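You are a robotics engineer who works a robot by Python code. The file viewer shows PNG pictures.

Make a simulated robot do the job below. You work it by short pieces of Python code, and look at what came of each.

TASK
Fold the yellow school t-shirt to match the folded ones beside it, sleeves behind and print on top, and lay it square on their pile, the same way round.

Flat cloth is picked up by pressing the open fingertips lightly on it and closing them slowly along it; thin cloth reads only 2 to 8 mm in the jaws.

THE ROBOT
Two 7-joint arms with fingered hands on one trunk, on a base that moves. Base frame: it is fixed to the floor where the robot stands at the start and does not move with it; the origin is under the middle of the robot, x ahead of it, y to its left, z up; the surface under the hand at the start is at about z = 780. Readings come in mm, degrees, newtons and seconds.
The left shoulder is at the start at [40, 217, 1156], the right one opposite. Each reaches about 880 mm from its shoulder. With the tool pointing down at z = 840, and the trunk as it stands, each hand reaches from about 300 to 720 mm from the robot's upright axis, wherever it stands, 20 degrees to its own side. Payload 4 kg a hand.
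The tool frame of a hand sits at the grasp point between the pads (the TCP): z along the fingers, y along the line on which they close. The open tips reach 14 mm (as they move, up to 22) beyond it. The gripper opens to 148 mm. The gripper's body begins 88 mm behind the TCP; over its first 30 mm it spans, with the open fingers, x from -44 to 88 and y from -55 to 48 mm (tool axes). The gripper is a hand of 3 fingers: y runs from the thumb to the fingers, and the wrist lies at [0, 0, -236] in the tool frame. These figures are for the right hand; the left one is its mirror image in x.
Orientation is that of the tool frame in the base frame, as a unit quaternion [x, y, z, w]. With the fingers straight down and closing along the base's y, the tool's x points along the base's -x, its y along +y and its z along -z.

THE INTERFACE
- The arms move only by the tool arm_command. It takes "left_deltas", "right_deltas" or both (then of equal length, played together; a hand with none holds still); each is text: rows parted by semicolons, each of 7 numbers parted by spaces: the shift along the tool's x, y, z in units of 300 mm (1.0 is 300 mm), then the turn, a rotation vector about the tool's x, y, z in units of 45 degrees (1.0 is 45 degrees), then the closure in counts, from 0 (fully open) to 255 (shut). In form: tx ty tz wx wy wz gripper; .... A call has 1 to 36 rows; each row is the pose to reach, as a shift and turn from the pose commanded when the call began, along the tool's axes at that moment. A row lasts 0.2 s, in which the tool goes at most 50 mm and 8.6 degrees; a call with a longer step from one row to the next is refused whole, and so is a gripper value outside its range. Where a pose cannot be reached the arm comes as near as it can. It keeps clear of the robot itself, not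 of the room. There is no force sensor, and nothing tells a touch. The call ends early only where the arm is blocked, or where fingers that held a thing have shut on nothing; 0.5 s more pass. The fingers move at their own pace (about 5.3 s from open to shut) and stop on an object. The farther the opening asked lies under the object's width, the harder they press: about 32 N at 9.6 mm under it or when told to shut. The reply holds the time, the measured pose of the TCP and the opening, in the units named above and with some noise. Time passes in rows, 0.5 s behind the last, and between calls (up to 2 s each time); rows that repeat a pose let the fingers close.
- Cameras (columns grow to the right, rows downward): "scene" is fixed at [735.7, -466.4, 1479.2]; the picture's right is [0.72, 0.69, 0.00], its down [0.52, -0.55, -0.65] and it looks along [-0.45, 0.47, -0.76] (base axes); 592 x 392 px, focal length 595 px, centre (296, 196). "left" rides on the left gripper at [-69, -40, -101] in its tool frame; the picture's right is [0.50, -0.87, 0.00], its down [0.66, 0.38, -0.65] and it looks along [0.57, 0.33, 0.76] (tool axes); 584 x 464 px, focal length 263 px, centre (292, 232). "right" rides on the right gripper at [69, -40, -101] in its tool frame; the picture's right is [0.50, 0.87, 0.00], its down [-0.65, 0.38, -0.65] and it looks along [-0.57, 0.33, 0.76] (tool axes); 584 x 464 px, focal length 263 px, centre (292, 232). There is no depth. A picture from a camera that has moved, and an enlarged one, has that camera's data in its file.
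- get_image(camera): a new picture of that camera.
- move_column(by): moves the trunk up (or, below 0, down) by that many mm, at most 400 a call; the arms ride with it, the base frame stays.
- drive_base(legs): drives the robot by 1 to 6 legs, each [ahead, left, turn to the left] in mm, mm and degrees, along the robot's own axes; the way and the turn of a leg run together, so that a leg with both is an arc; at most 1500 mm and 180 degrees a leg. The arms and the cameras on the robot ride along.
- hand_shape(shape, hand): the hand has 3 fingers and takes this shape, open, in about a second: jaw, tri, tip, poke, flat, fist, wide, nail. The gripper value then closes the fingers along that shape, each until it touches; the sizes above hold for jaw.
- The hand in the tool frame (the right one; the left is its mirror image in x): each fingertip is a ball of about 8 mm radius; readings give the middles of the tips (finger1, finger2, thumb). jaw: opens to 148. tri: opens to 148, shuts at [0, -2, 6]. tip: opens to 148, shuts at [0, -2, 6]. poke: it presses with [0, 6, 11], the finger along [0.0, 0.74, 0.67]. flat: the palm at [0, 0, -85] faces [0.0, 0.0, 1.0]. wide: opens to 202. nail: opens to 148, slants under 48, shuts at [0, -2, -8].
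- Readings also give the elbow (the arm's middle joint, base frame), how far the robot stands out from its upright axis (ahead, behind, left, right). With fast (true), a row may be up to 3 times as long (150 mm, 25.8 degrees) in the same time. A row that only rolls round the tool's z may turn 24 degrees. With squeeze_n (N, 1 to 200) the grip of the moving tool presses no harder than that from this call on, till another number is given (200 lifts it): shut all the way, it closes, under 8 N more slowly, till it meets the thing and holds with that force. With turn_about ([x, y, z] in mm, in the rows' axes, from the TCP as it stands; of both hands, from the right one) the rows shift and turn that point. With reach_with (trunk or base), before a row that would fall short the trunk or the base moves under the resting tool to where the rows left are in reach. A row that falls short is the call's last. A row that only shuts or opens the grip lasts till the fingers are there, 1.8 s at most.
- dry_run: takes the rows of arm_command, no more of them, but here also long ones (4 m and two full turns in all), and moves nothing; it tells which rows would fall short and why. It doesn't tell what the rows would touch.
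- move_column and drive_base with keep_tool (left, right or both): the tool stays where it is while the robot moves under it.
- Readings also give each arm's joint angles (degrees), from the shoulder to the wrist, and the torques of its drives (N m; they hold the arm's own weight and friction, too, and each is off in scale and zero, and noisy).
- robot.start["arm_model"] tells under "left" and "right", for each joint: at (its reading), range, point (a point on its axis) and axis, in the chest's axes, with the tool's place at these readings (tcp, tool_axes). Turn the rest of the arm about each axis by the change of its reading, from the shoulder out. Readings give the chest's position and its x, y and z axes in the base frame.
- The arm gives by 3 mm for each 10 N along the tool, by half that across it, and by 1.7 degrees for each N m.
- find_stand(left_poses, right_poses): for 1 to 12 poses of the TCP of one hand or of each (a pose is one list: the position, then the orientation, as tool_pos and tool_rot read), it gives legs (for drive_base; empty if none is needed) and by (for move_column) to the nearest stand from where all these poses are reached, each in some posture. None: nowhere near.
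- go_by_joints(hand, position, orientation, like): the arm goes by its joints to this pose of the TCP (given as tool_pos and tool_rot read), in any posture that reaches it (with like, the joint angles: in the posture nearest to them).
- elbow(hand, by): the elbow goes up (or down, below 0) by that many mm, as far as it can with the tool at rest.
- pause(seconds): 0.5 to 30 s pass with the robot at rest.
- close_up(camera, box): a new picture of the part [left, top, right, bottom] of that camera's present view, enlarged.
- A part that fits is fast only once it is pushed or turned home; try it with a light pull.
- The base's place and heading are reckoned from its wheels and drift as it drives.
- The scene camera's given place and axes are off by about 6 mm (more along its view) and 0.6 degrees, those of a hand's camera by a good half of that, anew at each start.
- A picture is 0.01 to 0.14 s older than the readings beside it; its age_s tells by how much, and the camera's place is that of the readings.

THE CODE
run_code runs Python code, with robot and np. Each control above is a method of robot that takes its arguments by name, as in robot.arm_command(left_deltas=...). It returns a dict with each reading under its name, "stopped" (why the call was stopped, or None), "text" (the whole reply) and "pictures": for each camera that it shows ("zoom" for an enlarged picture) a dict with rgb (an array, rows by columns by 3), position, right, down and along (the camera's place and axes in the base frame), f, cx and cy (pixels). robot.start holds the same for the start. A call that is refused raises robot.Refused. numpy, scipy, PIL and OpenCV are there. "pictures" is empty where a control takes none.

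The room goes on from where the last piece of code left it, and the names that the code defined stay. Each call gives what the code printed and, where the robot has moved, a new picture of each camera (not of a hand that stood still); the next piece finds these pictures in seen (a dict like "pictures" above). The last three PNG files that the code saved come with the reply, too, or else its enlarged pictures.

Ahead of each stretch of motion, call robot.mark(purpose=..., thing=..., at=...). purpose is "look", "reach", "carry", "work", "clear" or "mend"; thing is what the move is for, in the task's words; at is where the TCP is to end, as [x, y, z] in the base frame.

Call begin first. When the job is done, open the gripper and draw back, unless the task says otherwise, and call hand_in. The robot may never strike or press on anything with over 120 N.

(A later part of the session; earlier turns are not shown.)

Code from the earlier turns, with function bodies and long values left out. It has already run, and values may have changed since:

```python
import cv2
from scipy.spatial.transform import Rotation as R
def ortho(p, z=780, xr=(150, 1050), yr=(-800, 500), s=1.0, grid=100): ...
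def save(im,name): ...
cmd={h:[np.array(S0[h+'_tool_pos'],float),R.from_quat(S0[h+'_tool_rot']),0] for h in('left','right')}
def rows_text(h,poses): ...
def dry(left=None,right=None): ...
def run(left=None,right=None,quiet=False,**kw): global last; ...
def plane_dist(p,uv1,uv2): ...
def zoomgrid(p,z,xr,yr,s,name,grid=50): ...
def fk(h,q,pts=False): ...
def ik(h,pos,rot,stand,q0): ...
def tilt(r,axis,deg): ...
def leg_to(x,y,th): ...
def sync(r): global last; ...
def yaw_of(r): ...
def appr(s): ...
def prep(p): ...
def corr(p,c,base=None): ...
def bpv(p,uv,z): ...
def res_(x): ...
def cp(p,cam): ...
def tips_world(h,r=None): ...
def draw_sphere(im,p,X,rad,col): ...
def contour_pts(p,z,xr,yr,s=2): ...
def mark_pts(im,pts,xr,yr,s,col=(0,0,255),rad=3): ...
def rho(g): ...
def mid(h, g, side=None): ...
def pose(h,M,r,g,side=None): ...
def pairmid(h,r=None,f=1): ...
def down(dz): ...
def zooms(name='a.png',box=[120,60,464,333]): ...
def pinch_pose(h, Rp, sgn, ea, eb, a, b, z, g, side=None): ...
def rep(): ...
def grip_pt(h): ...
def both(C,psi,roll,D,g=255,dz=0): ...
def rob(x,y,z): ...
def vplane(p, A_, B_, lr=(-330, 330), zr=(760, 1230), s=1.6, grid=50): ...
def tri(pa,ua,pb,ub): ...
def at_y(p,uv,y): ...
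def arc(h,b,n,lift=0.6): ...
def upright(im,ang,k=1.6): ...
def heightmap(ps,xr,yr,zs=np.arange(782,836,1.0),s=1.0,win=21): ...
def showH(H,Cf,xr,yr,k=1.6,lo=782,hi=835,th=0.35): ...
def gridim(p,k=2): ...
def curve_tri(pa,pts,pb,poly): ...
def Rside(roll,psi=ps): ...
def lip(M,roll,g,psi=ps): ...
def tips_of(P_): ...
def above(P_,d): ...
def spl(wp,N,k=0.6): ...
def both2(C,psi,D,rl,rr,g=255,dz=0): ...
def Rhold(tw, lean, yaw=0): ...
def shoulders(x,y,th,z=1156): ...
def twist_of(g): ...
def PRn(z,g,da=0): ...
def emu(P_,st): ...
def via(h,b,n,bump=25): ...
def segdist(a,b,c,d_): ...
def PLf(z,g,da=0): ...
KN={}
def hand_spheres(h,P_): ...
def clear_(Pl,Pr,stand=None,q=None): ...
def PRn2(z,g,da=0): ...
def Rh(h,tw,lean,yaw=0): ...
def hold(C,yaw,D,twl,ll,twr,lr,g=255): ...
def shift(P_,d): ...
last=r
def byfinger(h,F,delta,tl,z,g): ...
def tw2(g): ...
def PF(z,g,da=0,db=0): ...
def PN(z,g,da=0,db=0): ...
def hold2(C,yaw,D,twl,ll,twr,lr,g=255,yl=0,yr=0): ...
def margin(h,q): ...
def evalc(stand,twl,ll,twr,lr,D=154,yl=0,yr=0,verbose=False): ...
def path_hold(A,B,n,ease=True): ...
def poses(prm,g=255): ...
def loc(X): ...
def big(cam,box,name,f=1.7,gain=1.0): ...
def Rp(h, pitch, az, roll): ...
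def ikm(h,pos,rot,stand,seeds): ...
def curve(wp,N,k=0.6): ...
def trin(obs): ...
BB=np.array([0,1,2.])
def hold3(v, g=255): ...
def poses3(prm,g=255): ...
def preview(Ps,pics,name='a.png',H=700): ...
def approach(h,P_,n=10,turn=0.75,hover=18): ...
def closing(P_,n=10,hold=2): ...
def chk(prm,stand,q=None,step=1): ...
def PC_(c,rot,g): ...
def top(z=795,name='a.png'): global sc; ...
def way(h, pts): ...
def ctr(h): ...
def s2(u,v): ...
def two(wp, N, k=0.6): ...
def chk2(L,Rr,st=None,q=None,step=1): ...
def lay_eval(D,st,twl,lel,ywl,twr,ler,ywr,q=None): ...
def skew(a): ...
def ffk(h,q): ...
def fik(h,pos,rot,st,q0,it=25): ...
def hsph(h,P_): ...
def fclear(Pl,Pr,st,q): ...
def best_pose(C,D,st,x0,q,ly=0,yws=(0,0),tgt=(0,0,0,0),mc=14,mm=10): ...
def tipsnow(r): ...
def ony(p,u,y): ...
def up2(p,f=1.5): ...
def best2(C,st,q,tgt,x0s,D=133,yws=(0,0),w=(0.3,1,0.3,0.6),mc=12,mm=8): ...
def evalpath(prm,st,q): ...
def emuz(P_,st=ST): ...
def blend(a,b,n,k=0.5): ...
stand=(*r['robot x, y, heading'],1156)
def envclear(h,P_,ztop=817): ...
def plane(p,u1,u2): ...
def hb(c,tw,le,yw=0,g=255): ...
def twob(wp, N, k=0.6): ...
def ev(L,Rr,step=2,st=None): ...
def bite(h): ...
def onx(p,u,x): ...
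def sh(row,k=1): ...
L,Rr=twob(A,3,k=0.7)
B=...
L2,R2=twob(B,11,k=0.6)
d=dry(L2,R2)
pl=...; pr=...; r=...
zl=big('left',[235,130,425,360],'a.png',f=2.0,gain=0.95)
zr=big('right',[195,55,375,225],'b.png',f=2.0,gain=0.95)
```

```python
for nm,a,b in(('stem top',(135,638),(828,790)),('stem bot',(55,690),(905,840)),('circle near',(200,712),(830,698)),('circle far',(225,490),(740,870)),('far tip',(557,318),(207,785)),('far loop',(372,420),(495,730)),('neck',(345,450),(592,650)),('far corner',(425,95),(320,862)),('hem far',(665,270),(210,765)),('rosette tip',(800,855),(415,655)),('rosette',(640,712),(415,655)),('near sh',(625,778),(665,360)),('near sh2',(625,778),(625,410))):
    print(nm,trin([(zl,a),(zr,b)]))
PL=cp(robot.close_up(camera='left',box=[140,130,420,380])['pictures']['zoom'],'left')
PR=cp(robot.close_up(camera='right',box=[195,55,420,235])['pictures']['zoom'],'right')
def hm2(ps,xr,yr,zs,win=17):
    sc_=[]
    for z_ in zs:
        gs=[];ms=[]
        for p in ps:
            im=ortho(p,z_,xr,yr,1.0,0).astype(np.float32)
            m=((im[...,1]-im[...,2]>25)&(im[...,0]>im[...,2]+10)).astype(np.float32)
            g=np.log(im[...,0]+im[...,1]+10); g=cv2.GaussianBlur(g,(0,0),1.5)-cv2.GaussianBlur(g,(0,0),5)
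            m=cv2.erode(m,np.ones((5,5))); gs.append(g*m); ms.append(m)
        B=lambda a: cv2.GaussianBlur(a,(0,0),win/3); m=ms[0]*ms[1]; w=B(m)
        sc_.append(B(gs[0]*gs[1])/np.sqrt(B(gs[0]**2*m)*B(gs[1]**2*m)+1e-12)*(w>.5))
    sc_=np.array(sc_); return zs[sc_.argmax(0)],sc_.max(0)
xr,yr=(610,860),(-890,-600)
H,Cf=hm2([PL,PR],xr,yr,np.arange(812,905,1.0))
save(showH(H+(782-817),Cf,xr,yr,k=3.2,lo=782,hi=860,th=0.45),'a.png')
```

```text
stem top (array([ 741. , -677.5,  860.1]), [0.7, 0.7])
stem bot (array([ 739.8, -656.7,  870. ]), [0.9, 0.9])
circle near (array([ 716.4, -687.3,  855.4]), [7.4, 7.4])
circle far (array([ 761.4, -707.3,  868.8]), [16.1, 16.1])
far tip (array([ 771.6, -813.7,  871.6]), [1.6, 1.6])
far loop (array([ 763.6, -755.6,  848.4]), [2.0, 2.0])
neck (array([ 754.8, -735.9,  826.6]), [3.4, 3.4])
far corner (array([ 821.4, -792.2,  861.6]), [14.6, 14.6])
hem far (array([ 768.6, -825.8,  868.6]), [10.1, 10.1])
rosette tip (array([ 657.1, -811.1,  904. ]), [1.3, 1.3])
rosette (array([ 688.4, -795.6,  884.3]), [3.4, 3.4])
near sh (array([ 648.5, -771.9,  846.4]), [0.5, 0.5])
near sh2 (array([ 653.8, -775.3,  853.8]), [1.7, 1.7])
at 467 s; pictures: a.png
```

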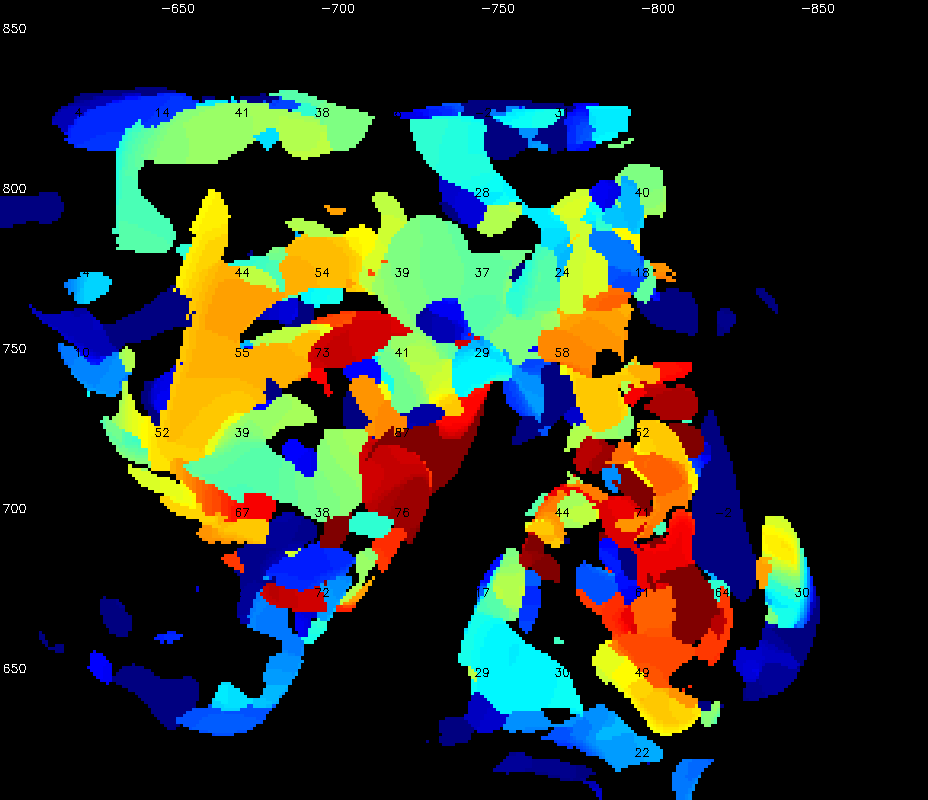

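```python
print(KN)
def lowpts(h,P_):
    a,r_=hsph(h,P_); i=np.argsort(a[:,2]-r_)[:1]; 
    xs=np.arange(-70,21,10); c=P_[0]+P_[1].apply(BB); out=[]
    for dx in xs:
        d=np.abs(a[:,0]-c[0]-dx); m=d<r_
        out.append(int((a[m,2]-np.sqrt(r_[m]**2-d[m]**2)).min()-c[2]) if m.any() else None)
    return out
for tw in(20,25,30,35):
    print(tw,lowpts('right',hb([690,-800,860],tw,0,30,250)))
qn={'left':np.array(last['left_joint angles']),'right':np.array(last['right_joint angles'])}
for h,C in(('right',[695,-765,888]),('right',[695,-860,851]),('left',[805,-755,870]),('left',[805,-860,851])):
    for tw,le in((25,0),(30,0),(30,10),(30,-10),(35,15),(35,22)):
        P_=hb(C,tw,le,30,250); q,e,K=fik(h,P_[0],P_[1],stand,qn[h]); print(h,C,tw,le,round(e),q.round(),round(margin(h,q).min()))
```

```text
{0: array([[ 24.66, -20.79],
       [ 49.1 , -42.88]]), 28: array([[ 34.18, -19.5 ],
       [ 53.83, -45.56]]), 72: array([[ 50.73, -20.85],
       [ 65.44, -50.97]]), 101: array([[ 61.05, -21.93],
       [ 68.22, -52.52]])}
20 [14, 11, 7, 3, 0, -8, -14, -9, -8, 43]
25 [7, 6, 3, 0, -2, -9, -15, -11, -8, None]
30 [1, 1, -1, -3, -5, -10, -15, -12, -7, None]
35 [-4, -4, -5, -6, -7, -11, -15, -13, -6, None]
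right [695, -765, 888] 25 0 16 [  85.  -23.  -93.   24. -125.   75.   71.] 0
right [695, -765, 888] 30 0 0 [  86.  -18.  -98.   40. -127.   70.   85.] 5
right [695, -765, 888] 30 10 19 [  84.  -23.  -95.   32. -140.   78.   78.] 0
right [695, -765, 888] 30 -10 0 [  83.  -12.  -92.   45. -125.   66.   87.] 11
right [695, -765, 888] 35 15 3 [  85.  -23. -104.   39. -142.   77.   88.] 0
right [695, -765, 888] 35 22 50 [  80.  -23.  -93.   35. -161.   85.   79.] 0
right [695, -860, 851] 25 0 0 [  83.  -10.  -97.   37. -122.   69.   73.] 13
right [695, -860, 851] 30 0 0 [  82.   -6.  -98.   48. -128.   65.   84.] 17
right [695, -860, 851] 30 10 0 [  84.  -11. -104.   44. -132.   70.   84.] 12
right [695, -860, 851] 30 -10 0 [  80.   -2.  -91.   49. -123.   61.   81.] 21
right [695, -860, 851] 35 15 0 [  85.  -10. -108.   51. -140.   70.   93.] 13
right [695, -860, 851] 35 22 0 [  85.  -14. -113.   48. -142.   73.   92.] 9
left [805, -755, 870] 25 0 0 [  86.   13. -102.   35. -121.   73.  -32.] 33
left [805, -755, 870] 30 0 0 [  87.   17. -103.   46. -128.   70.  -21.] 36
left [805, -755, 870] 30 10 0 [  85.   23.  -97.   53. -126.   64.  -16.] 38
left [805, -755, 870] 30 -10 0 [  87.    9. -108.   36. -128.   76.  -28.] 32
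left [805, -755, 870] 35 15 0 [  83.   28.  -96.   62. -134.   58.   -4.] 30
left [805, -755, 870] 35 22 0 [  80.   31.  -92.   64. -132.   53.   -2.] 32
left [805, -860, 851] 25 0 31 [  83.   -2. -105.   19. -115.   69.  -32.] 17
left [805, -860, 851] 30 0 17 [  83.   -3. -105.   20. -120.   66.  -27.] 18
left [805, -860, 851] 30 10 2 [  81.   -4.  -93.   11. -117.   59.  -34.] 9
left [805, -860, 851] 30 -10 54 [  82.   -8. -109.   12. -123.   71.  -32.] 10
left [805, -860, 851] 35 15 0 [  81.    8.  -96.   37. -129.   55.   -9.] 31
left [805, -860, 851] 35 22 0 [  79.   13.  -92.   43. -129.   50.   -4.] 35
at 467 s; pictures: none, as the robot has not moved
```

```python
def oneb(wp,N,k=0.6):
    c=curve(np.array(wp,float),N,k); return [hb(v[:3],*v[3:7]) for v in c]
Ra=oneb([[*bite('right'),25,-16,0,140],[640,-775,940,30,-14,14,195],[690,-748,908,36,-13,27,240],[712,-750,887,37,-12,30,250]],12,k=0.5)
Rb=oneb([[712,-750,887,37,-12,30,250],[713,-795,874,37,-10,30,250],[713,-830,857,37,-8,30,250],[713,-862,850,37,-6,30,250]],10,k=0.7)
Rr=Ra+Rb
q=ev([cmd['left']]*len(Rr),Rr,3); d=dry(None,Rr)
if 'every row' in d['text']:
    robot.mark(purpose='work',thing='collar end of the yellow t-shirt',at=[713,-862,851])
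    r=run(None,Rr); tipsnow(r)
    zl=big('left',[140,100,450,380],'a.png',f=2.0,gain=0.95)
```

```text
0 [ 792. -811.  967.] [ 602. -808.  959.] D 190 clr 57 err 0 0 marg 32 31 env (134, 169) (138, 168)
3 [ 792. -811.  967.] [ 629. -784.  947.] D 167 clr 50 err 0 0 marg 32 25 env (134, 169) (126, 154)
6 [ 792. -811.  967.] [ 666. -758.  926.] D 143 clr 37 err 0 0 marg 32 19 env (134, 169) (97, 132)
9 [ 792. -811.  967.] [ 698. -749.  902.] D 130 clr 31 err 0 0 marg 32 13 env (134, 169) (73, 108)
12 [ 792. -811.  967.] [ 711. -760.  887.] D 124 clr 19 err 0 0 marg 32 11 env (134, 169) (59, 94)
15 [ 792. -811.  967.] [ 712. -795.  876.] D 122 clr 22 err 0 0 marg 32 15 env (134, 169) (48, 83)
18 [ 792. -811.  967.] [ 712. -832.  859.] D 136 clr 40 err 0 0 marg 32 18 env (134, 169) (31, 66)
21 [ 792. -811.  967.] [ 712. -863.  852.] D 149 clr 53 err 0 0 marg 32 21 env (134, 169) (24, 59)
every row is in reach
right fingertips at the last pose, as now bent (base frame): [[684.0, -860.0, 823.0], [732.0, -827.0, 863.0], [732.0, -899.0, 856.0]]
time_s 472.5
left_tool_pos [791.7, -809.5, 967.6]
left_tool_rot [-0.009, 0.976, -0.034, 0.216]
left_gripper_width 66.9
left_joint angles [96.7, 10.4, -103.0, 37.8, -116.5, 80.9, -61.9]
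right_tool_pos [713.1, -862.9, 851.7]
right_tool_rot [-0.231, 0.919, -0.034, 0.318]
right_gripper_width 2.7
right_joint angles [80.0, -2.2, -93.3, 51.3, -132.3, 57.0, 89.8]
chest position [14.3, -712.5, 1151.5]
left [ 792.2 -810.9  966.9] [[825.8, -788.9, 974.9], [761.8, -790.4, 945.6], [794.2, -850.4, 965.4]] [[-34.6, 19.9, 6.5], [35.8, 20.7, 6.1], [0.0, -40.7, 5.6]] [32.79, -0.68, 1.99, -0.57, -0.45, -0.67, 0.1]
right [ 712.2 -863.1  851.8] [[709.4, -861.3, 841.1], [720.6, -853.7, 850.8], [720.0, -870.7, 849.1]] [[7.9, 5.1, 6.3], [-8.8, 5.4, 6.0], [0.2, -9.2, 5.6]] [21.09, 0.09, 4.82, 1.09, -0.33, -0.32, 0.03]
at 472 s; pictures: scene, right, a.png
```

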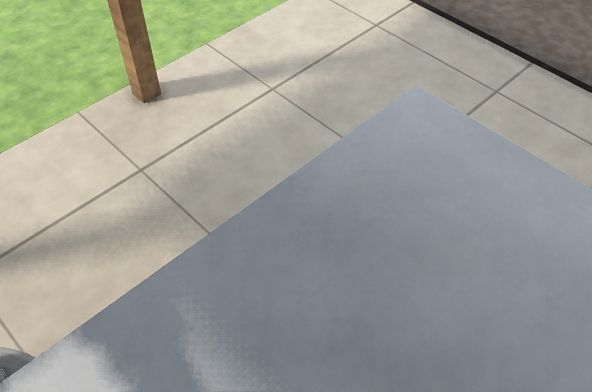

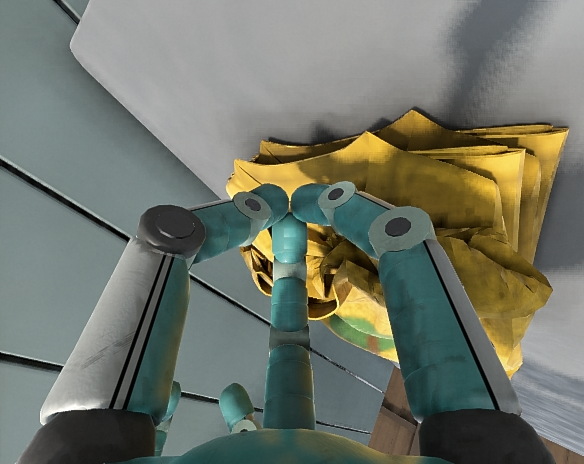

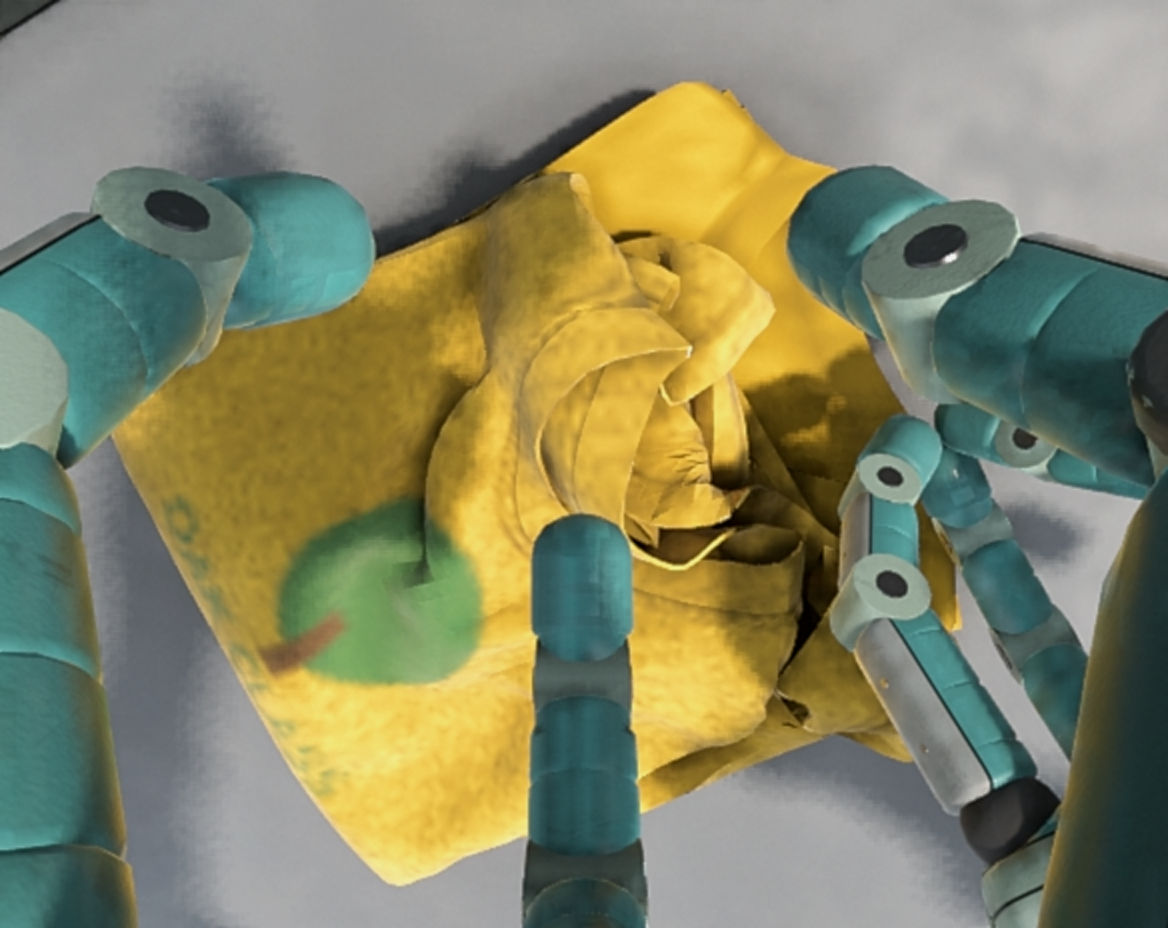

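```python
Rr=oneb([[*bite('right'),37,-6,30,250],[700,-880,868,36,-6,28,235],[660,-885,905,33,-8,20,200],[610,-860,940,28,-12,10,160],[595,-845,950,26,-14,6,150]],12,k=0.5)
La=oneb([[*bite('left'),25,4,0,140],[795,-770,940,29,7,12,190],[799,-740,905,34,10,26,240],[801,-738,882,36,10,30,250]],12,k=0.5)
Lb=oneb([[801,-738,882,36,10,30,250],[805,-775,866,36,11,30,250],[811,-815,854,36,13,30,250],[815,-858,848,37,15,30,250]],11,k=0.7)
Lc=oneb([[815,-858,848,37,15,30,250],[812,-872,866,36,16,28,240],[803,-862,915,32,12,16,195],[793,-825,965,26,6,0,140]],12,k=0.5)
L=La+Lb+Lc; Rr=Rr+[Rr[-1]]*(len(L)-len(Rr))
q=ev(L,Rr,3); d=dry(L,Rr)
if 'every row' in d['text']:
    robot.mark(purpose='work',thing='collar end of the yellow t-shirt',at=[815,-858,849])
    r=run(L,Rr)
    pl=cp(robot.get_image(camera='left')['pictures']['left'],'left'); pr=cp(robot.get_image(camera='right')['pictures']['right'],'right')
    zl=big('left',[130,110,440,390],'a.png',f=2.0,gain=0.95)
    zr=big('right',[160,20,440,260],'b.png',f=2.0,gain=0.95)
    save(ortho(pl,840,(600,890),(-910,-590),3,25),'c.png')
```

```text
0 [ 792. -805.  964.] [ 709. -870.  857.] D 150 clr 57 err 0 0 marg 34 22 env (132, 167) (28, 63)
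3 [ 793. -781.  950.] [ 685. -884.  885.] D 163 clr 72 err 0 0 marg 41 28 env (117, 152) (55, 89)
6 [ 796. -752.  926.] [ 643. -882.  919.] D 201 clr 84 err 0 0 marg 36 32 env (95, 130) (91, 122)
9 [ 799. -739.  898.] [ 607. -860.  943.] D 231 clr 90 err 0 0 marg 30 34 env (70, 105) (130, 149)
12 [ 801. -746.  880.] [ 594. -846.  952.] D 240 clr 68 err 0 0 marg 27 35 env (53, 88) (137, 159)
15 [ 805. -778.  867.] [ 594. -846.  952.] D 237 clr 40 err 0 0 marg 28 35 env (40, 75) (137, 159)
18 [ 810. -816.  856.] [ 594. -846.  952.] D 238 clr 16 err 0 0 marg 30 35 env (28, 63) (137, 159)
21 [ 814. -850.  851.] [ 594. -846.  952.] D 242 clr -2 err 0 0 marg 32 35 env (23, 58) (137, 159)
24 [ 812. -870.  862.] [ 594. -846.  952.] D 237 clr -10 err 0 0 marg 29 35 env (33, 68) (137, 159)
27 [ 806. -868.  898.] [ 594. -846.  952.] D 220 clr 20 err 0 0 marg 30 35 env (65, 100) (137, 159)
30 [ 798. -853.  937.] [ 594. -846.  952.] D 205 clr 58 err 0 0 marg 30 35 env (101, 136) (137, 159)
33 [ 793. -831.  962.] [ 594. -846.  952.] D 200 clr 65 err 0 0 marg 31 35 env (127, 162) (137, 159)
34 [ 792. -826.  967.] [ 594. -846.  952.] D 200 clr 68 err 0 0 marg 31 35 env (133, 168) (137, 159)
every row is in reach
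left fingertips at the last pose, as now bent (base frame): [[826.0, -804.0, 975.0], [762.0, -806.0, 944.0], [794.0, -866.0, 966.0]]
right fingertips at the last pose, as now bent (base frame): [[589.0, -840.0, 944.0], [604.0, -840.0, 951.0], [598.0, -853.0, 945.0]]
time_s 477.4
left_tool_pos [812.0, -848.5, 850.4]
left_tool_rot [-0.281, 0.9, -0.196, 0.27]
left_gripper_width 2.7
left_joint angles [80.6, 11.3, -94.1, 41.8, -134.0, 55.9, -6.2]
right_tool_pos [594.5, -846.5, 952.2]
right_tool_rot [-0.024, 0.967, 0.106, 0.231]
right_gripper_width 60.0
right_joint angles [88.2, 12.5, -85.5, 86.0, -129.2, 80.1, 119.8]
chest position [13.9, -713.0, 1151.5]
at 477 s; pictures: scene, right, left, a.png, b.png, c.png
```

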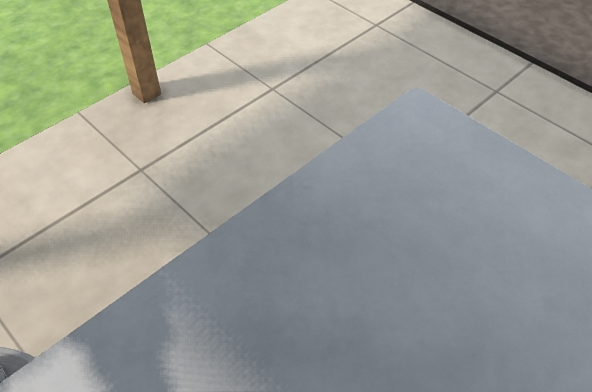

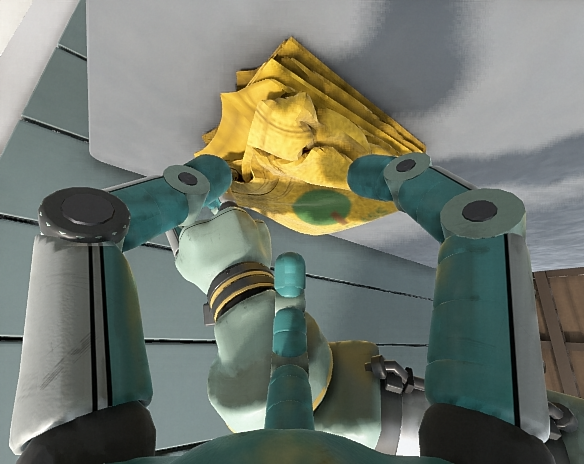

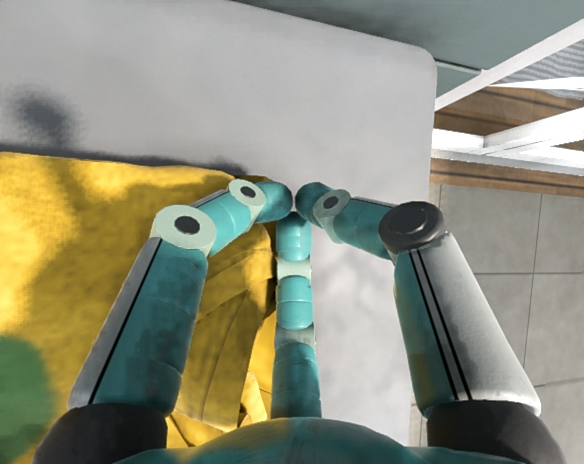

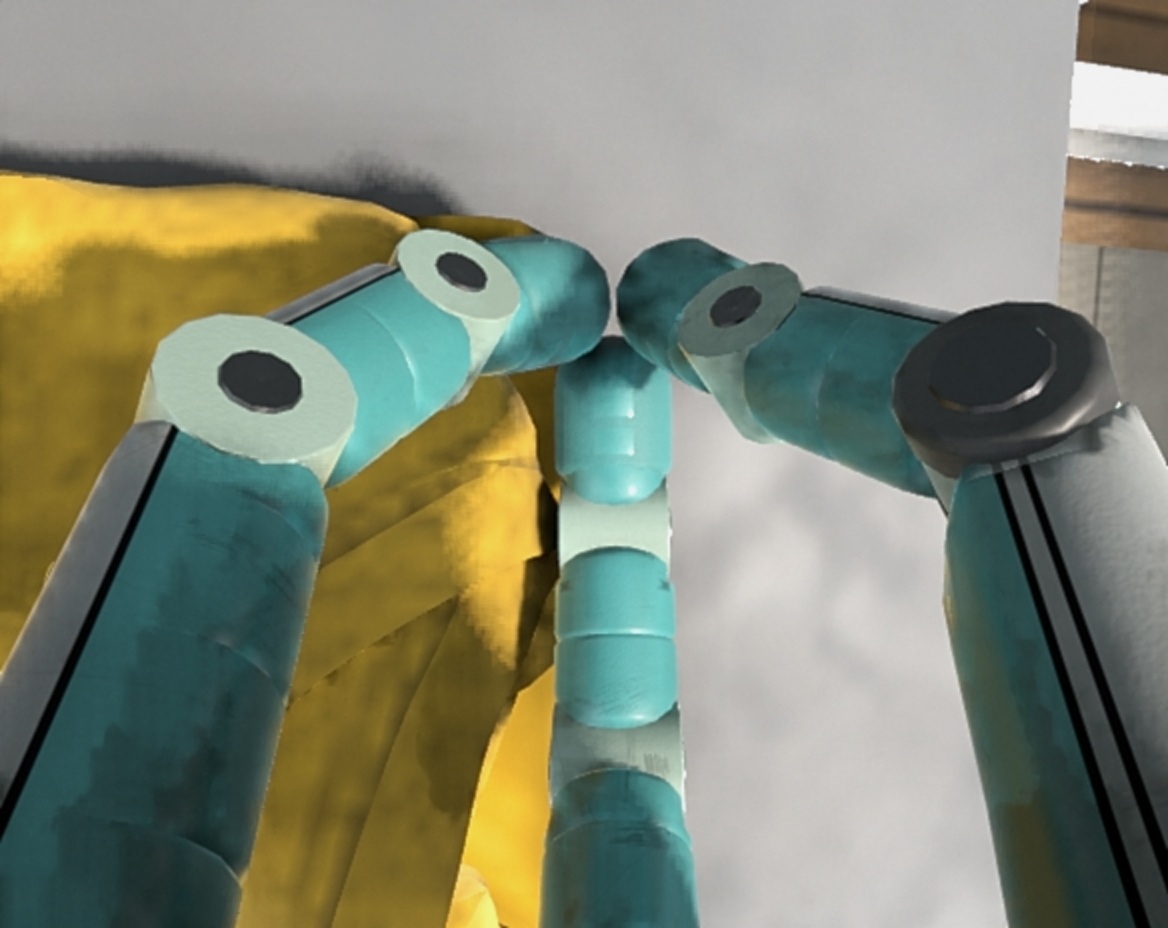

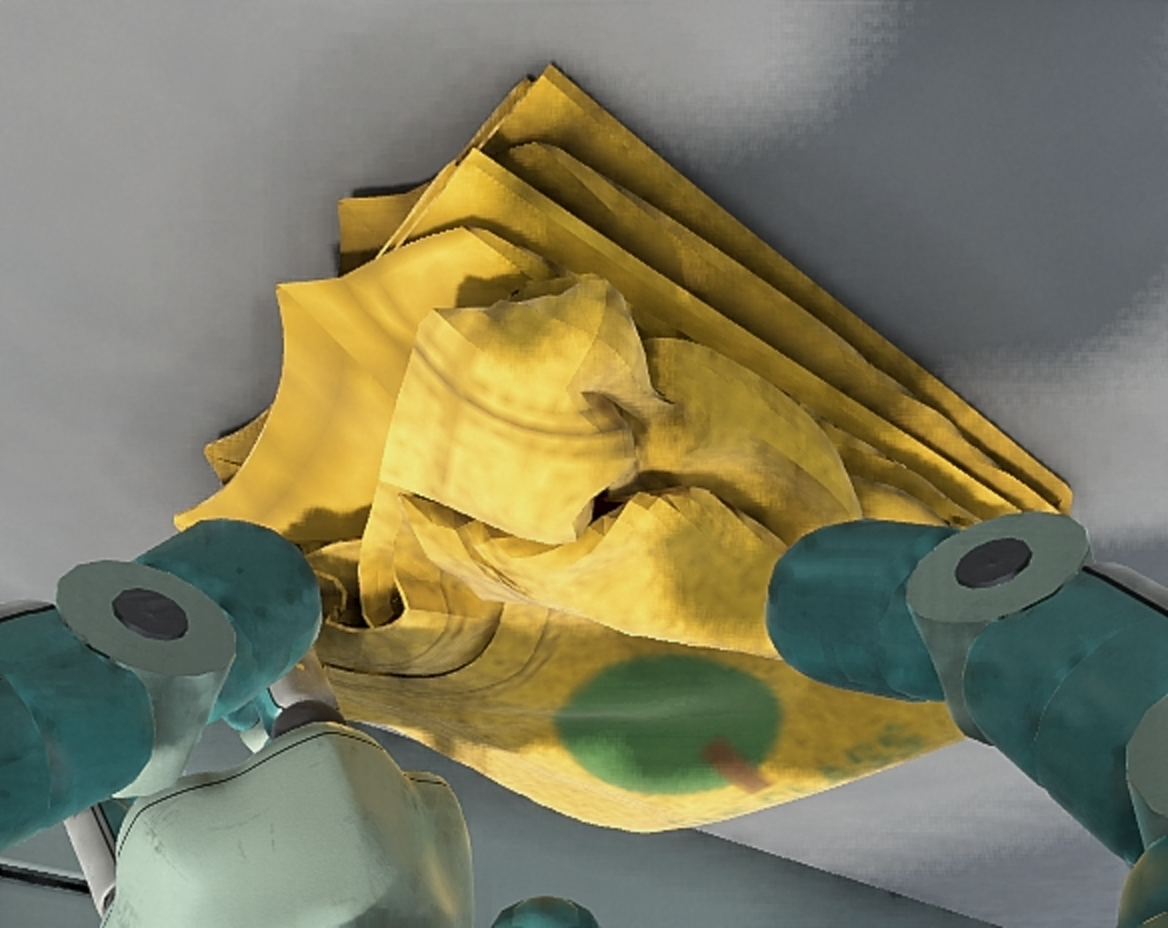

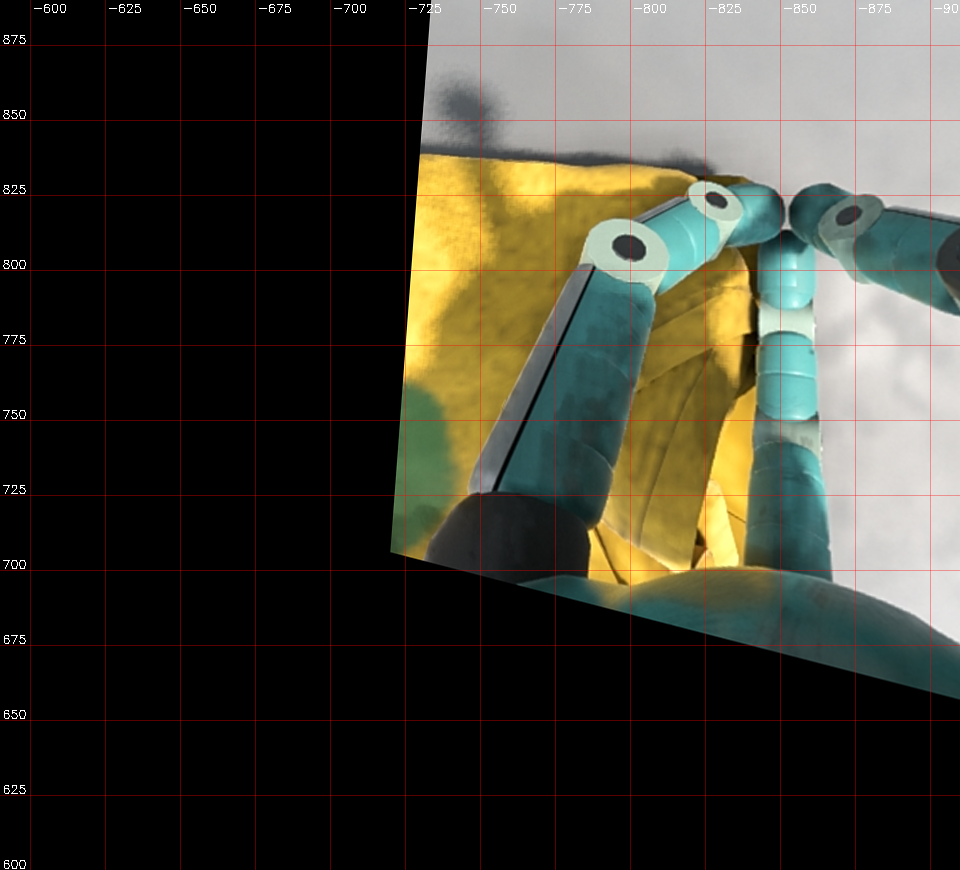

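```python
print(r['stopped']); print(r['text'])
```

```text
None
time_s: 477.4
left_tool_pos: [812.0, -848.5, 850.4]
left_tool_rot: [-0.281, 0.9, -0.196, 0.27]
left_gripper_width: 2.7
left_shape: jaw
left_fingertips: [[-8.7, 4.4, 6.2], [8.2, 4.6, 6.7], [-0.3, -10.3, 5.7]]
left_joint angles: [80.6, 11.3, -94.1, 41.8, -134.0, 55.9, -6.2]
left_joint torques: [32.36, 0.01, 3.3, 0.77, -0.41, -0.84, 0.13]
left_elbow: [471.0, -606.0, 1091.0]
left hand out of reach, approached as far as the arm can: row 23 (row 23: the arm would meet the other arm; short by 9.0 mm and 1.0 degrees)
right_tool_pos: [594.5, -846.5, 952.2]
right_tool_rot: [-0.024, 0.967, 0.106, 0.231]
right_gripper_width: 60.0
right_shape: jaw
right_fingertips: [[33.3, 19.1, 6.6], [-32.9, 18.8, 5.4], [0.1, -38.1, 6.8]]
right_joint angles: [88.2, 12.5, -85.5, 86.0, -129.2, 80.1, 119.8]
right_joint torques: [19.31, 1.44, 7.04, 0.7, -0.21, -0.34, -0.01]
right_elbow: [294.0, -1100.0, 1143.0]
left joints allow a turn about the tool's z of: [170.0, -60.0]
right joints allow a turn about the tool's z of: [80.0, -110.0]
trunk travel left (down, up): [-327.0, 179.0]
robot x, y, heading: [9.0, -710.7, -20.0]
stands out: [820.0, 280.0, 330.0, 330.0]
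chest position: [13.9, -713.0, 1151.5]
chest axes: [[0.9386, -0.3449, -0.0057], [0.3449, 0.9387, -0.0002], [0.0055, -0.0018, 1.0]]
at 477 s; pictures: none, as the robot has not moved
```

```python
cmd['left']=[np.array(r['left_tool_pos'],float),R.from_quat(r['left_tool_rot']),250]
_run0=run
def run(left=None,right=None,**kw):
    r=_run0(left,right,**kw)
    if 'out of reach' in r['text'] or r['stopped']:
        print([l for l in r['text'].splitlines() if 'reach' in l]); sync(r)
    return r
def ok(L,Rr,minc=8):
    n=max(len(L or []),len(Rr or []))
    L_=(L or [cmd['left']]); R_=(Rr or [cmd['right']]); L_=L_+[L_[-1]]*(n-len(L_)); R_=R_+[R_[-1]]*(n-len(R_))
    q={'left':np.array(last['left_joint angles']),'right':np.array(last['right_joint angles'])}; res=[]
    for a,b in zip(L_,R_):
        c,o=fclear(a,b,stand,q); q={'left':o['left'],'right':o['right']}; res.append([c,o['lefte'],o['righte'],margin('left',o['left']).min(),margin('right',o['right']).min(),min(envclear('left',a)),min(envclear('right',b))])
    res=np.array(res); print('clr',res[:,0].min().round(),'err',res[:,1:3].max(0).round(),'marg',res[:,3:5].min(0).round(),'env',res[:,5:].min(0))
    d=robot.dry_run(**{k:rows_text(h,p) for k,h,p in(('left_deltas','left',L and L_),('right_deltas','right',Rr and R_)) if p}); print(d['text'].splitlines()[0])
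    return res[:,0].min()>=minc and 'every row' in d['text']
L=oneb([[*bite('left'),37,15,30,250],[812,-850,872,35,14,27,236],[804,-845,918,31,10,14,190],[790,-815,972,24,4,0,120]],14,k=0.5)
if ok(L,None,-3):
    robot.mark(purpose='clear',thing='collar end of the yellow t-shirt',at=[790,-815,972])
    r=run(L,None)
    pl=cp(robot.get_image(camera='left')['pictures']['left'],'left'); pr=cp(robot.get_image(camera='right')['pictures']['right'],'right')
    zl=big('left',[130,110,440,390],'a.png',f=2.0,gain=0.95)
    zr=big('right',[160,20,440,260],'b.png',f=2.0,gain=0.95)
    save(ortho(pl,840,(600,890),(-910,-590),3,25),'c.png')
```

```text
clr -1.0 err [0. 0.] marg [29. 35.] env [ 28. 137.]
every row is in reach
time_s 480.6
left_tool_pos [789.6, -816.2, 974.3]
left_tool_rot [-0.008, 0.977, -0.037, 0.208]
left_gripper_width 76.8
left_joint angles [96.5, 8.8, -100.7, 34.4, -117.2, 82.9, -65.1]
right_tool_pos [594.5, -846.4, 952.3]
right_tool_rot [-0.024, 0.967, 0.106, 0.231]
right_gripper_width 60.0
right_joint angles [88.1, 12.5, -85.5, 86.0, -129.2, 80.1, 119.8]
chest position [13.9, -712.9, 1151.5]
at 481 s; pictures: scene, left, a.png, b.png, c.png
```

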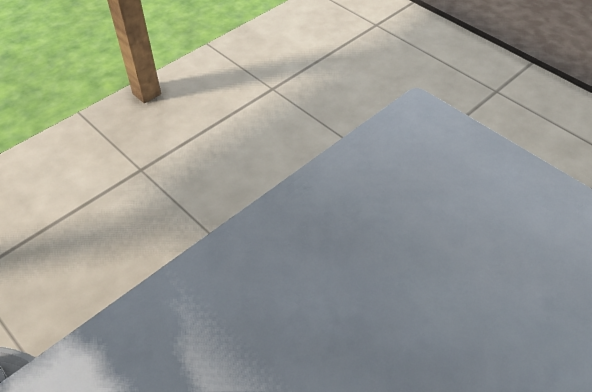

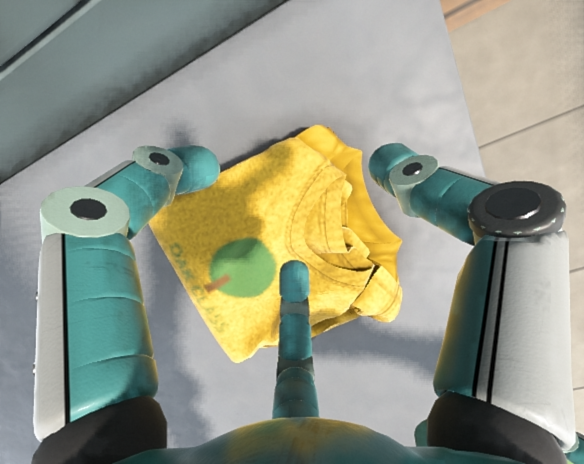

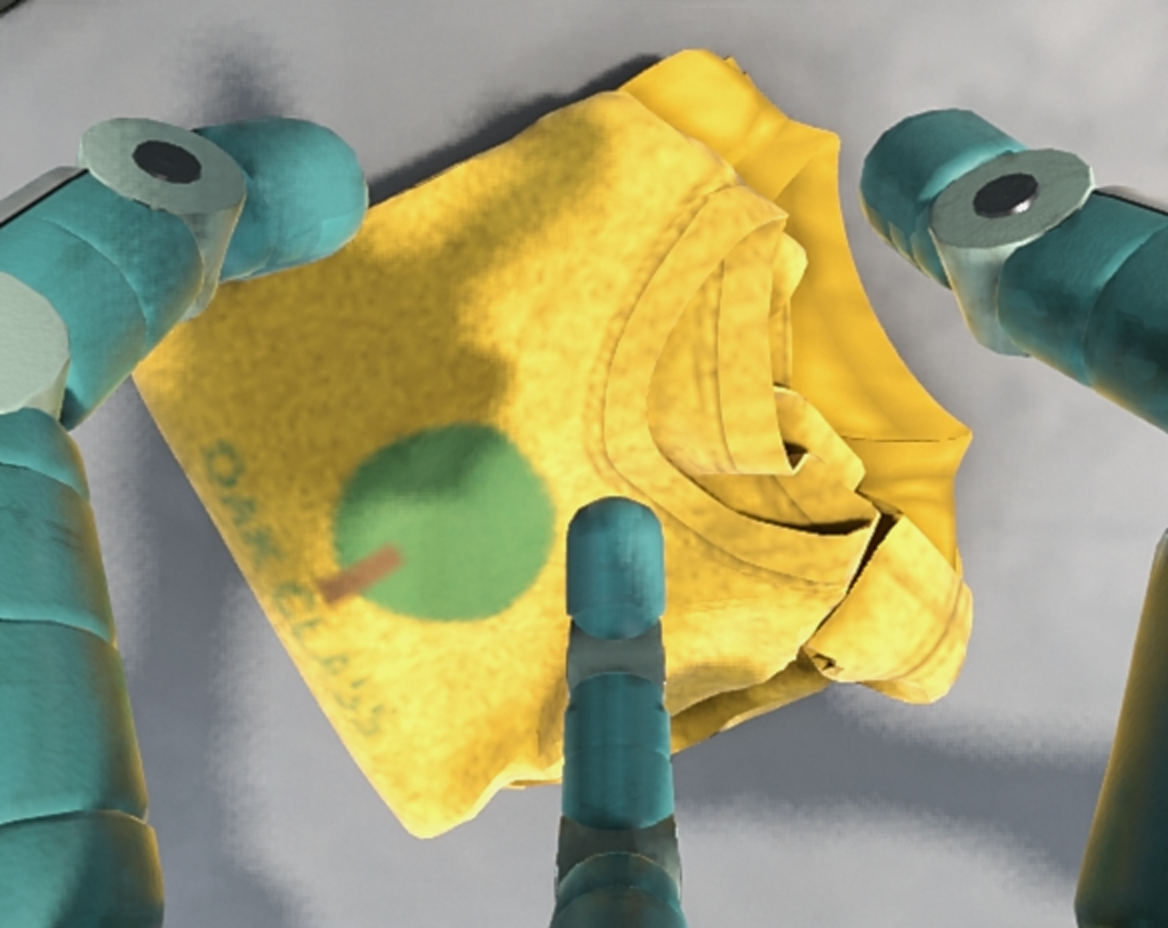

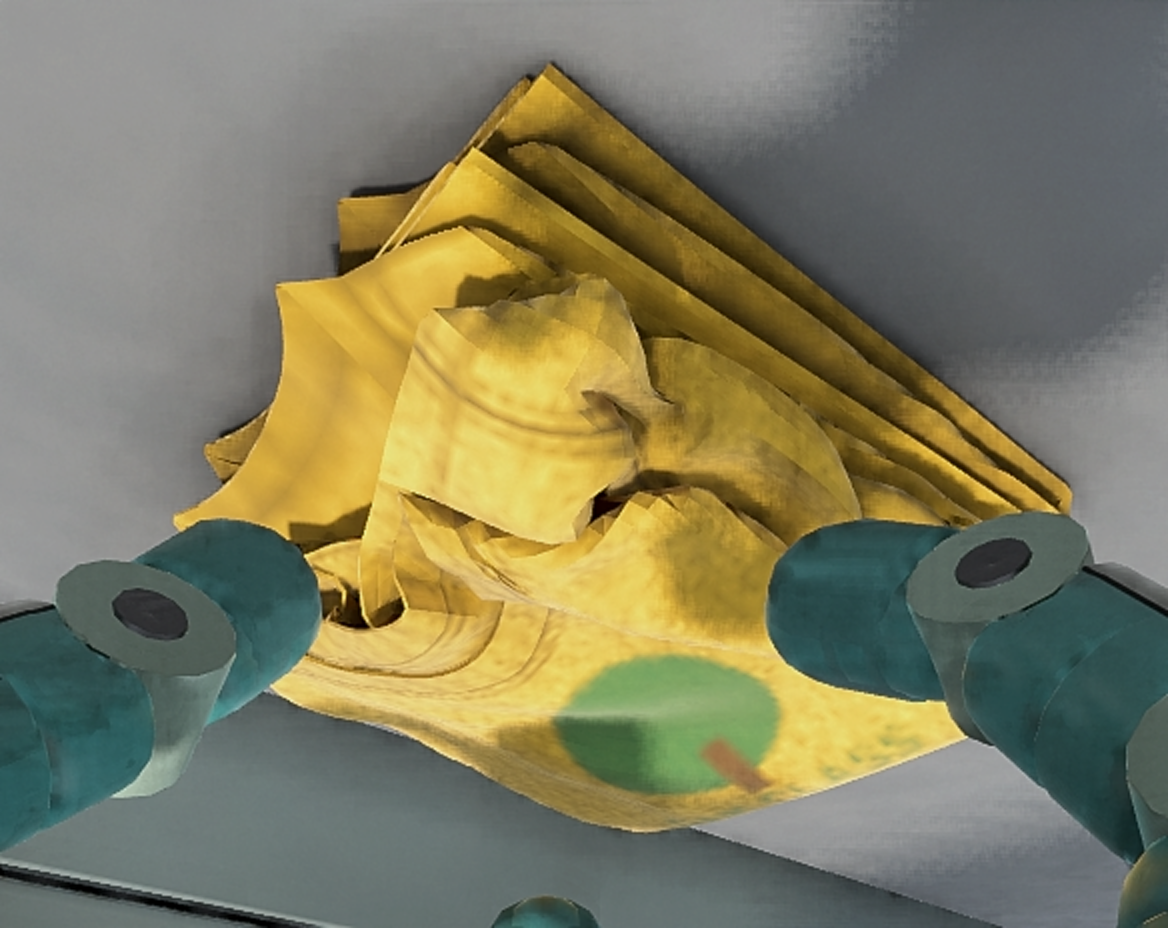

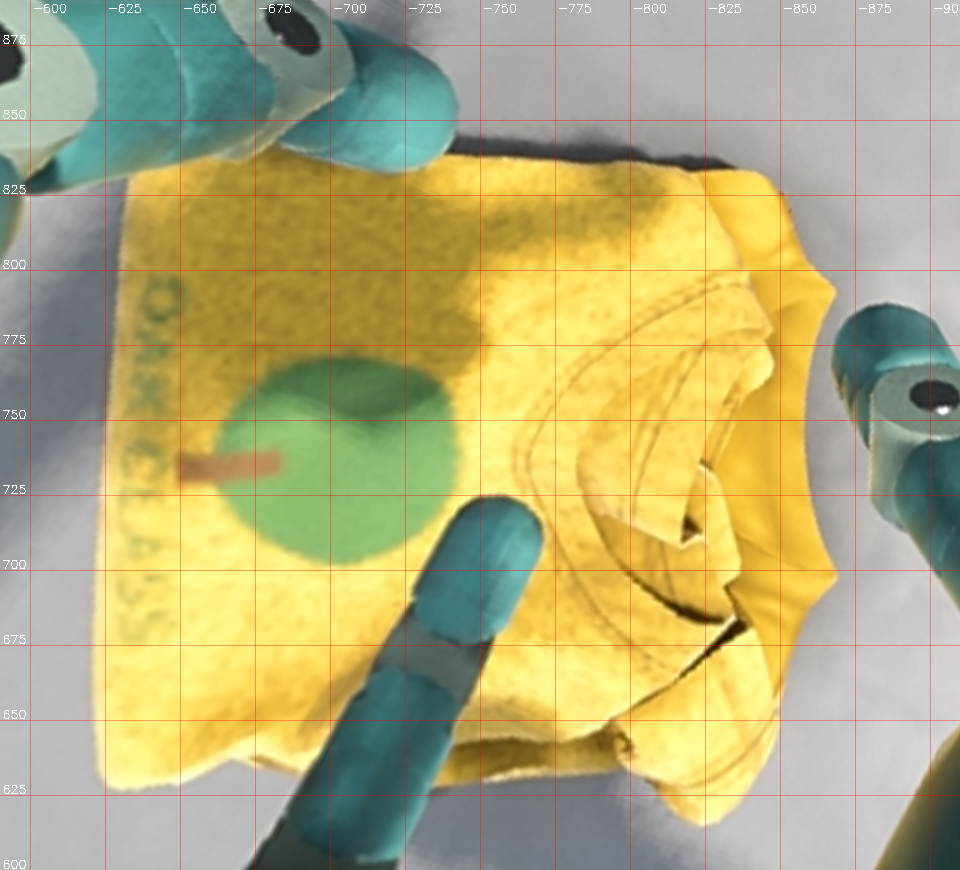

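```python
for nm,a,b in(('stem top',(397,555),(712,748)),('stem bot',(320,595),(765,785)),('near tip',(878,515),(402,492)),('neck front',(648,410),(500,615)),('neck stitch',(592,420),(550,610)),('back pleat',(795,470),(375,625)),('ros a',(900,515),(380,485)),('ros b',(968,590),(437,310)),('ros c',(935,702),(635,440)),('ros d',(812,655),(580,540)),('near sh',(760,682),(690,490)),('text S',(370,720),(905,742)),('circle top',(553,515),(555,720))):
    print(nm,trin([(zl,a),(zr,b)]))
PL=cp(robot.close_up(camera='left',box=[140,110,420,380])['pictures']['zoom'],'left')
PR=cp(robot.close_up(camera='right',box=[195,55,440,245])['pictures']['zoom'],'right')
H,Cf=hm2([PL,PR],xr,yr,np.arange(812,895,1.0),win=21)
save(showH(H+(782-817),Cf,xr,yr,k=3.2,lo=782,hi=850,th=0.4),'a.png')
save(vplane(PR,np.array([645,-600,0.]),np.array([645,-880,0.]),lr=(-160,160),zr=(770,910),s=3.6,grid=20),'b.png')
```

```text
stem top (array([ 740.8, -693.9,  857.8]), [0.3, 0.3])
stem bot (array([ 741.6, -668. ,  865. ]), [0.5, 0.5])
near tip (array([ 688.7, -834.5,  849. ]), [0.1, 0.1])
neck front (array([ 743.2, -781. ,  835.2]), [3.0, 3.0])
neck stitch (array([ 745.8, -760.8,  824.9]), [2.2, 2.2])
back pleat (array([ 720. , -823.1,  867.4]), [2.6, 2.6])
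ros a (array([ 687. , -840.5,  850.8]), [0.0, 0.0])
ros b (array([ 646.9, -848.1,  836.3]), [1.1, 1.1])
ros c (array([ 628. , -819.1,  863.2]), [8.1, 8.1])
ros d (array([ 661.4, -800.4,  863.6]), [0.3, 0.3])
near sh (array([ 648.9, -778.3,  847.9]), [0.8, 0.8])
text S (array([ 692.6, -653.7,  861. ]), [0.0, 0.0])
circle top (array([ 737.3, -755.7,  869.2]), [3.3, 3.3])
at 481 s; pictures: a.png, b.png
```

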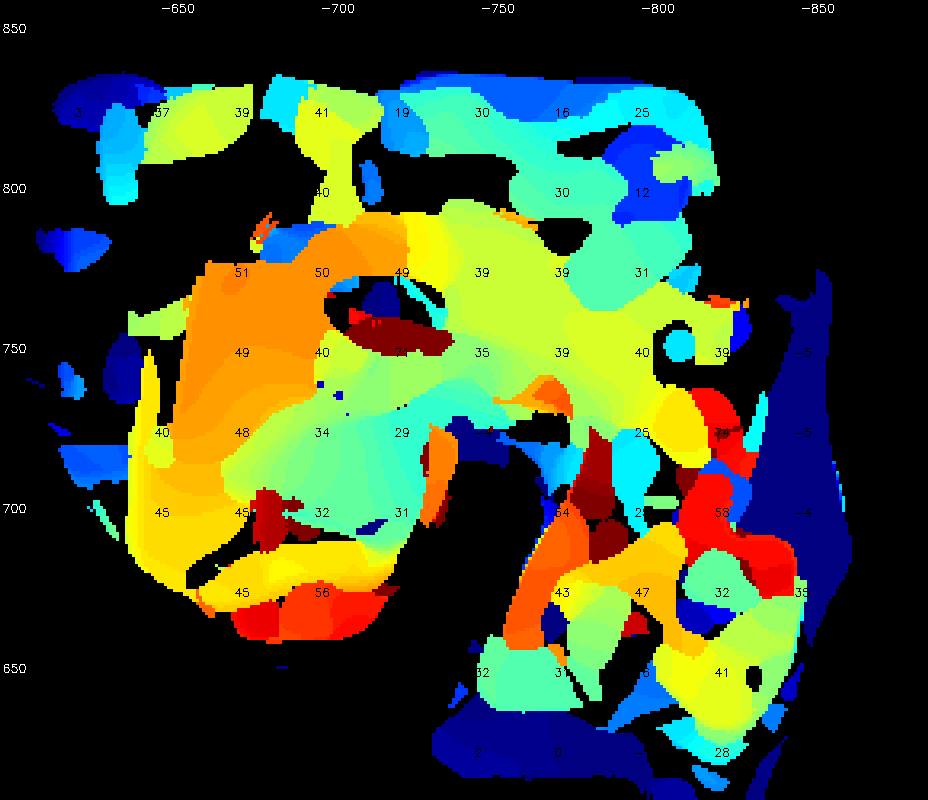

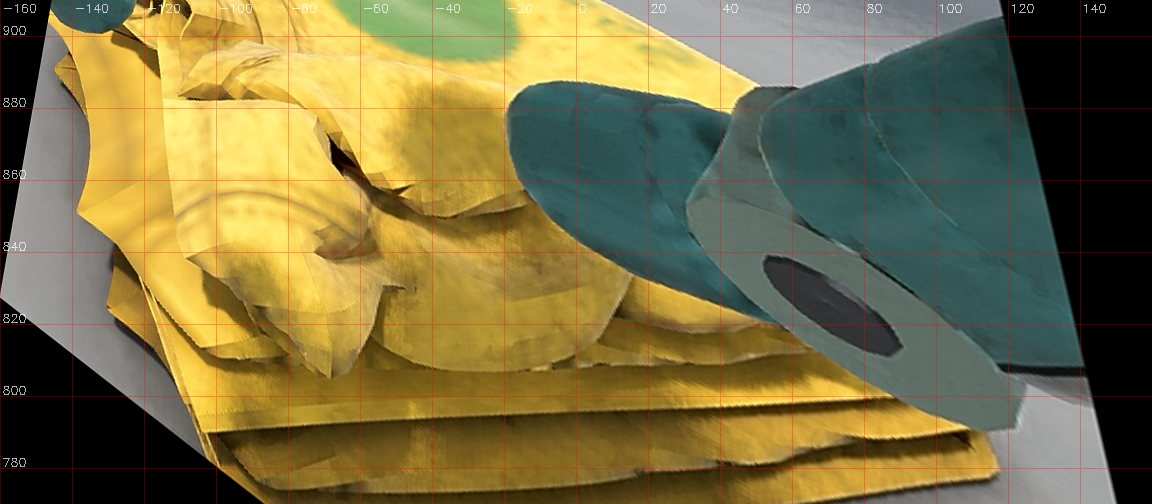

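```python
Ra=oneb([[*bite('right'),26,-14,6,150],[625,-845,925,31,-10,18,205],[652,-840,892,35,-8,28,245],[657,-837,878,35,-8,30,250]],11,k=0.5)
Rb=oneb([[657,-837,878,35,-8,30,250],[664,-831,859,35,-8,30,250],[668,-828,845,35,-8,30,250]],6,k=0.6)
Rr=Ra+Rb+[Rb[-1]]*2
if ok(None,Rr):
    robot.mark(purpose='work',thing='hem corner of the yellow t-shirt',at=[668,-828,846])
    r=run(None,Rr); tipsnow(r)
    zl=big('left',[130,110,440,390],'a.png',f=2.0,gain=0.95)
    zr=big('right',[120,60,480,360],'b.png',f=1.7,gain=1.1)
```

```text
clr 56.0 err [0. 0.] marg [29. 24.] env [141.  20.]
every row is in reach
time_s 484.4
left_tool_pos [789.8, -815.6, 974.4]
left_tool_rot [-0.008, 0.978, -0.037, 0.208]
left_gripper_width 76.8
left_joint angles [96.2, 8.9, -100.7, 34.6, -117.3, 82.6, -64.8]
right_tool_pos [667.6, -828.3, 847.1]
right_tool_rot [-0.227, 0.924, -0.014, 0.308]
right_gripper_width 3.4
right_joint angles [79.9, 1.3, -95.3, 66.7, -139.1, 61.8, 102.2]
chest position [14.1, -712.5, 1155.5]
left [ 789.2 -815.9  973.9] [[828.3, -792.1, 982.9], [755.9, -794.3, 951.3], [792.8, -862.8, 972.7]] [[-39.4, 22.8, 6.3], [39.7, 23.0, 5.8], [-0.6, -46.9, 6.0]] [33.12, -0.9, 2.51, -0.74, -0.24, -0.53, 0.09]
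right [ 667.3 -829.1  846.8] [[664.0, -826.4, 837.2], [674.9, -819.4, 846.3], [675.2, -836.2, 843.4]] [[7.3, 4.8, 6.2], [-8.5, 5.1, 5.9], [0.1, -9.6, 6.5]] [19.05, 0.06, 6.09, 0.62, -0.41, -0.39, -0.07]
at 484 s; pictures: scene, right, a.png, b.png
```

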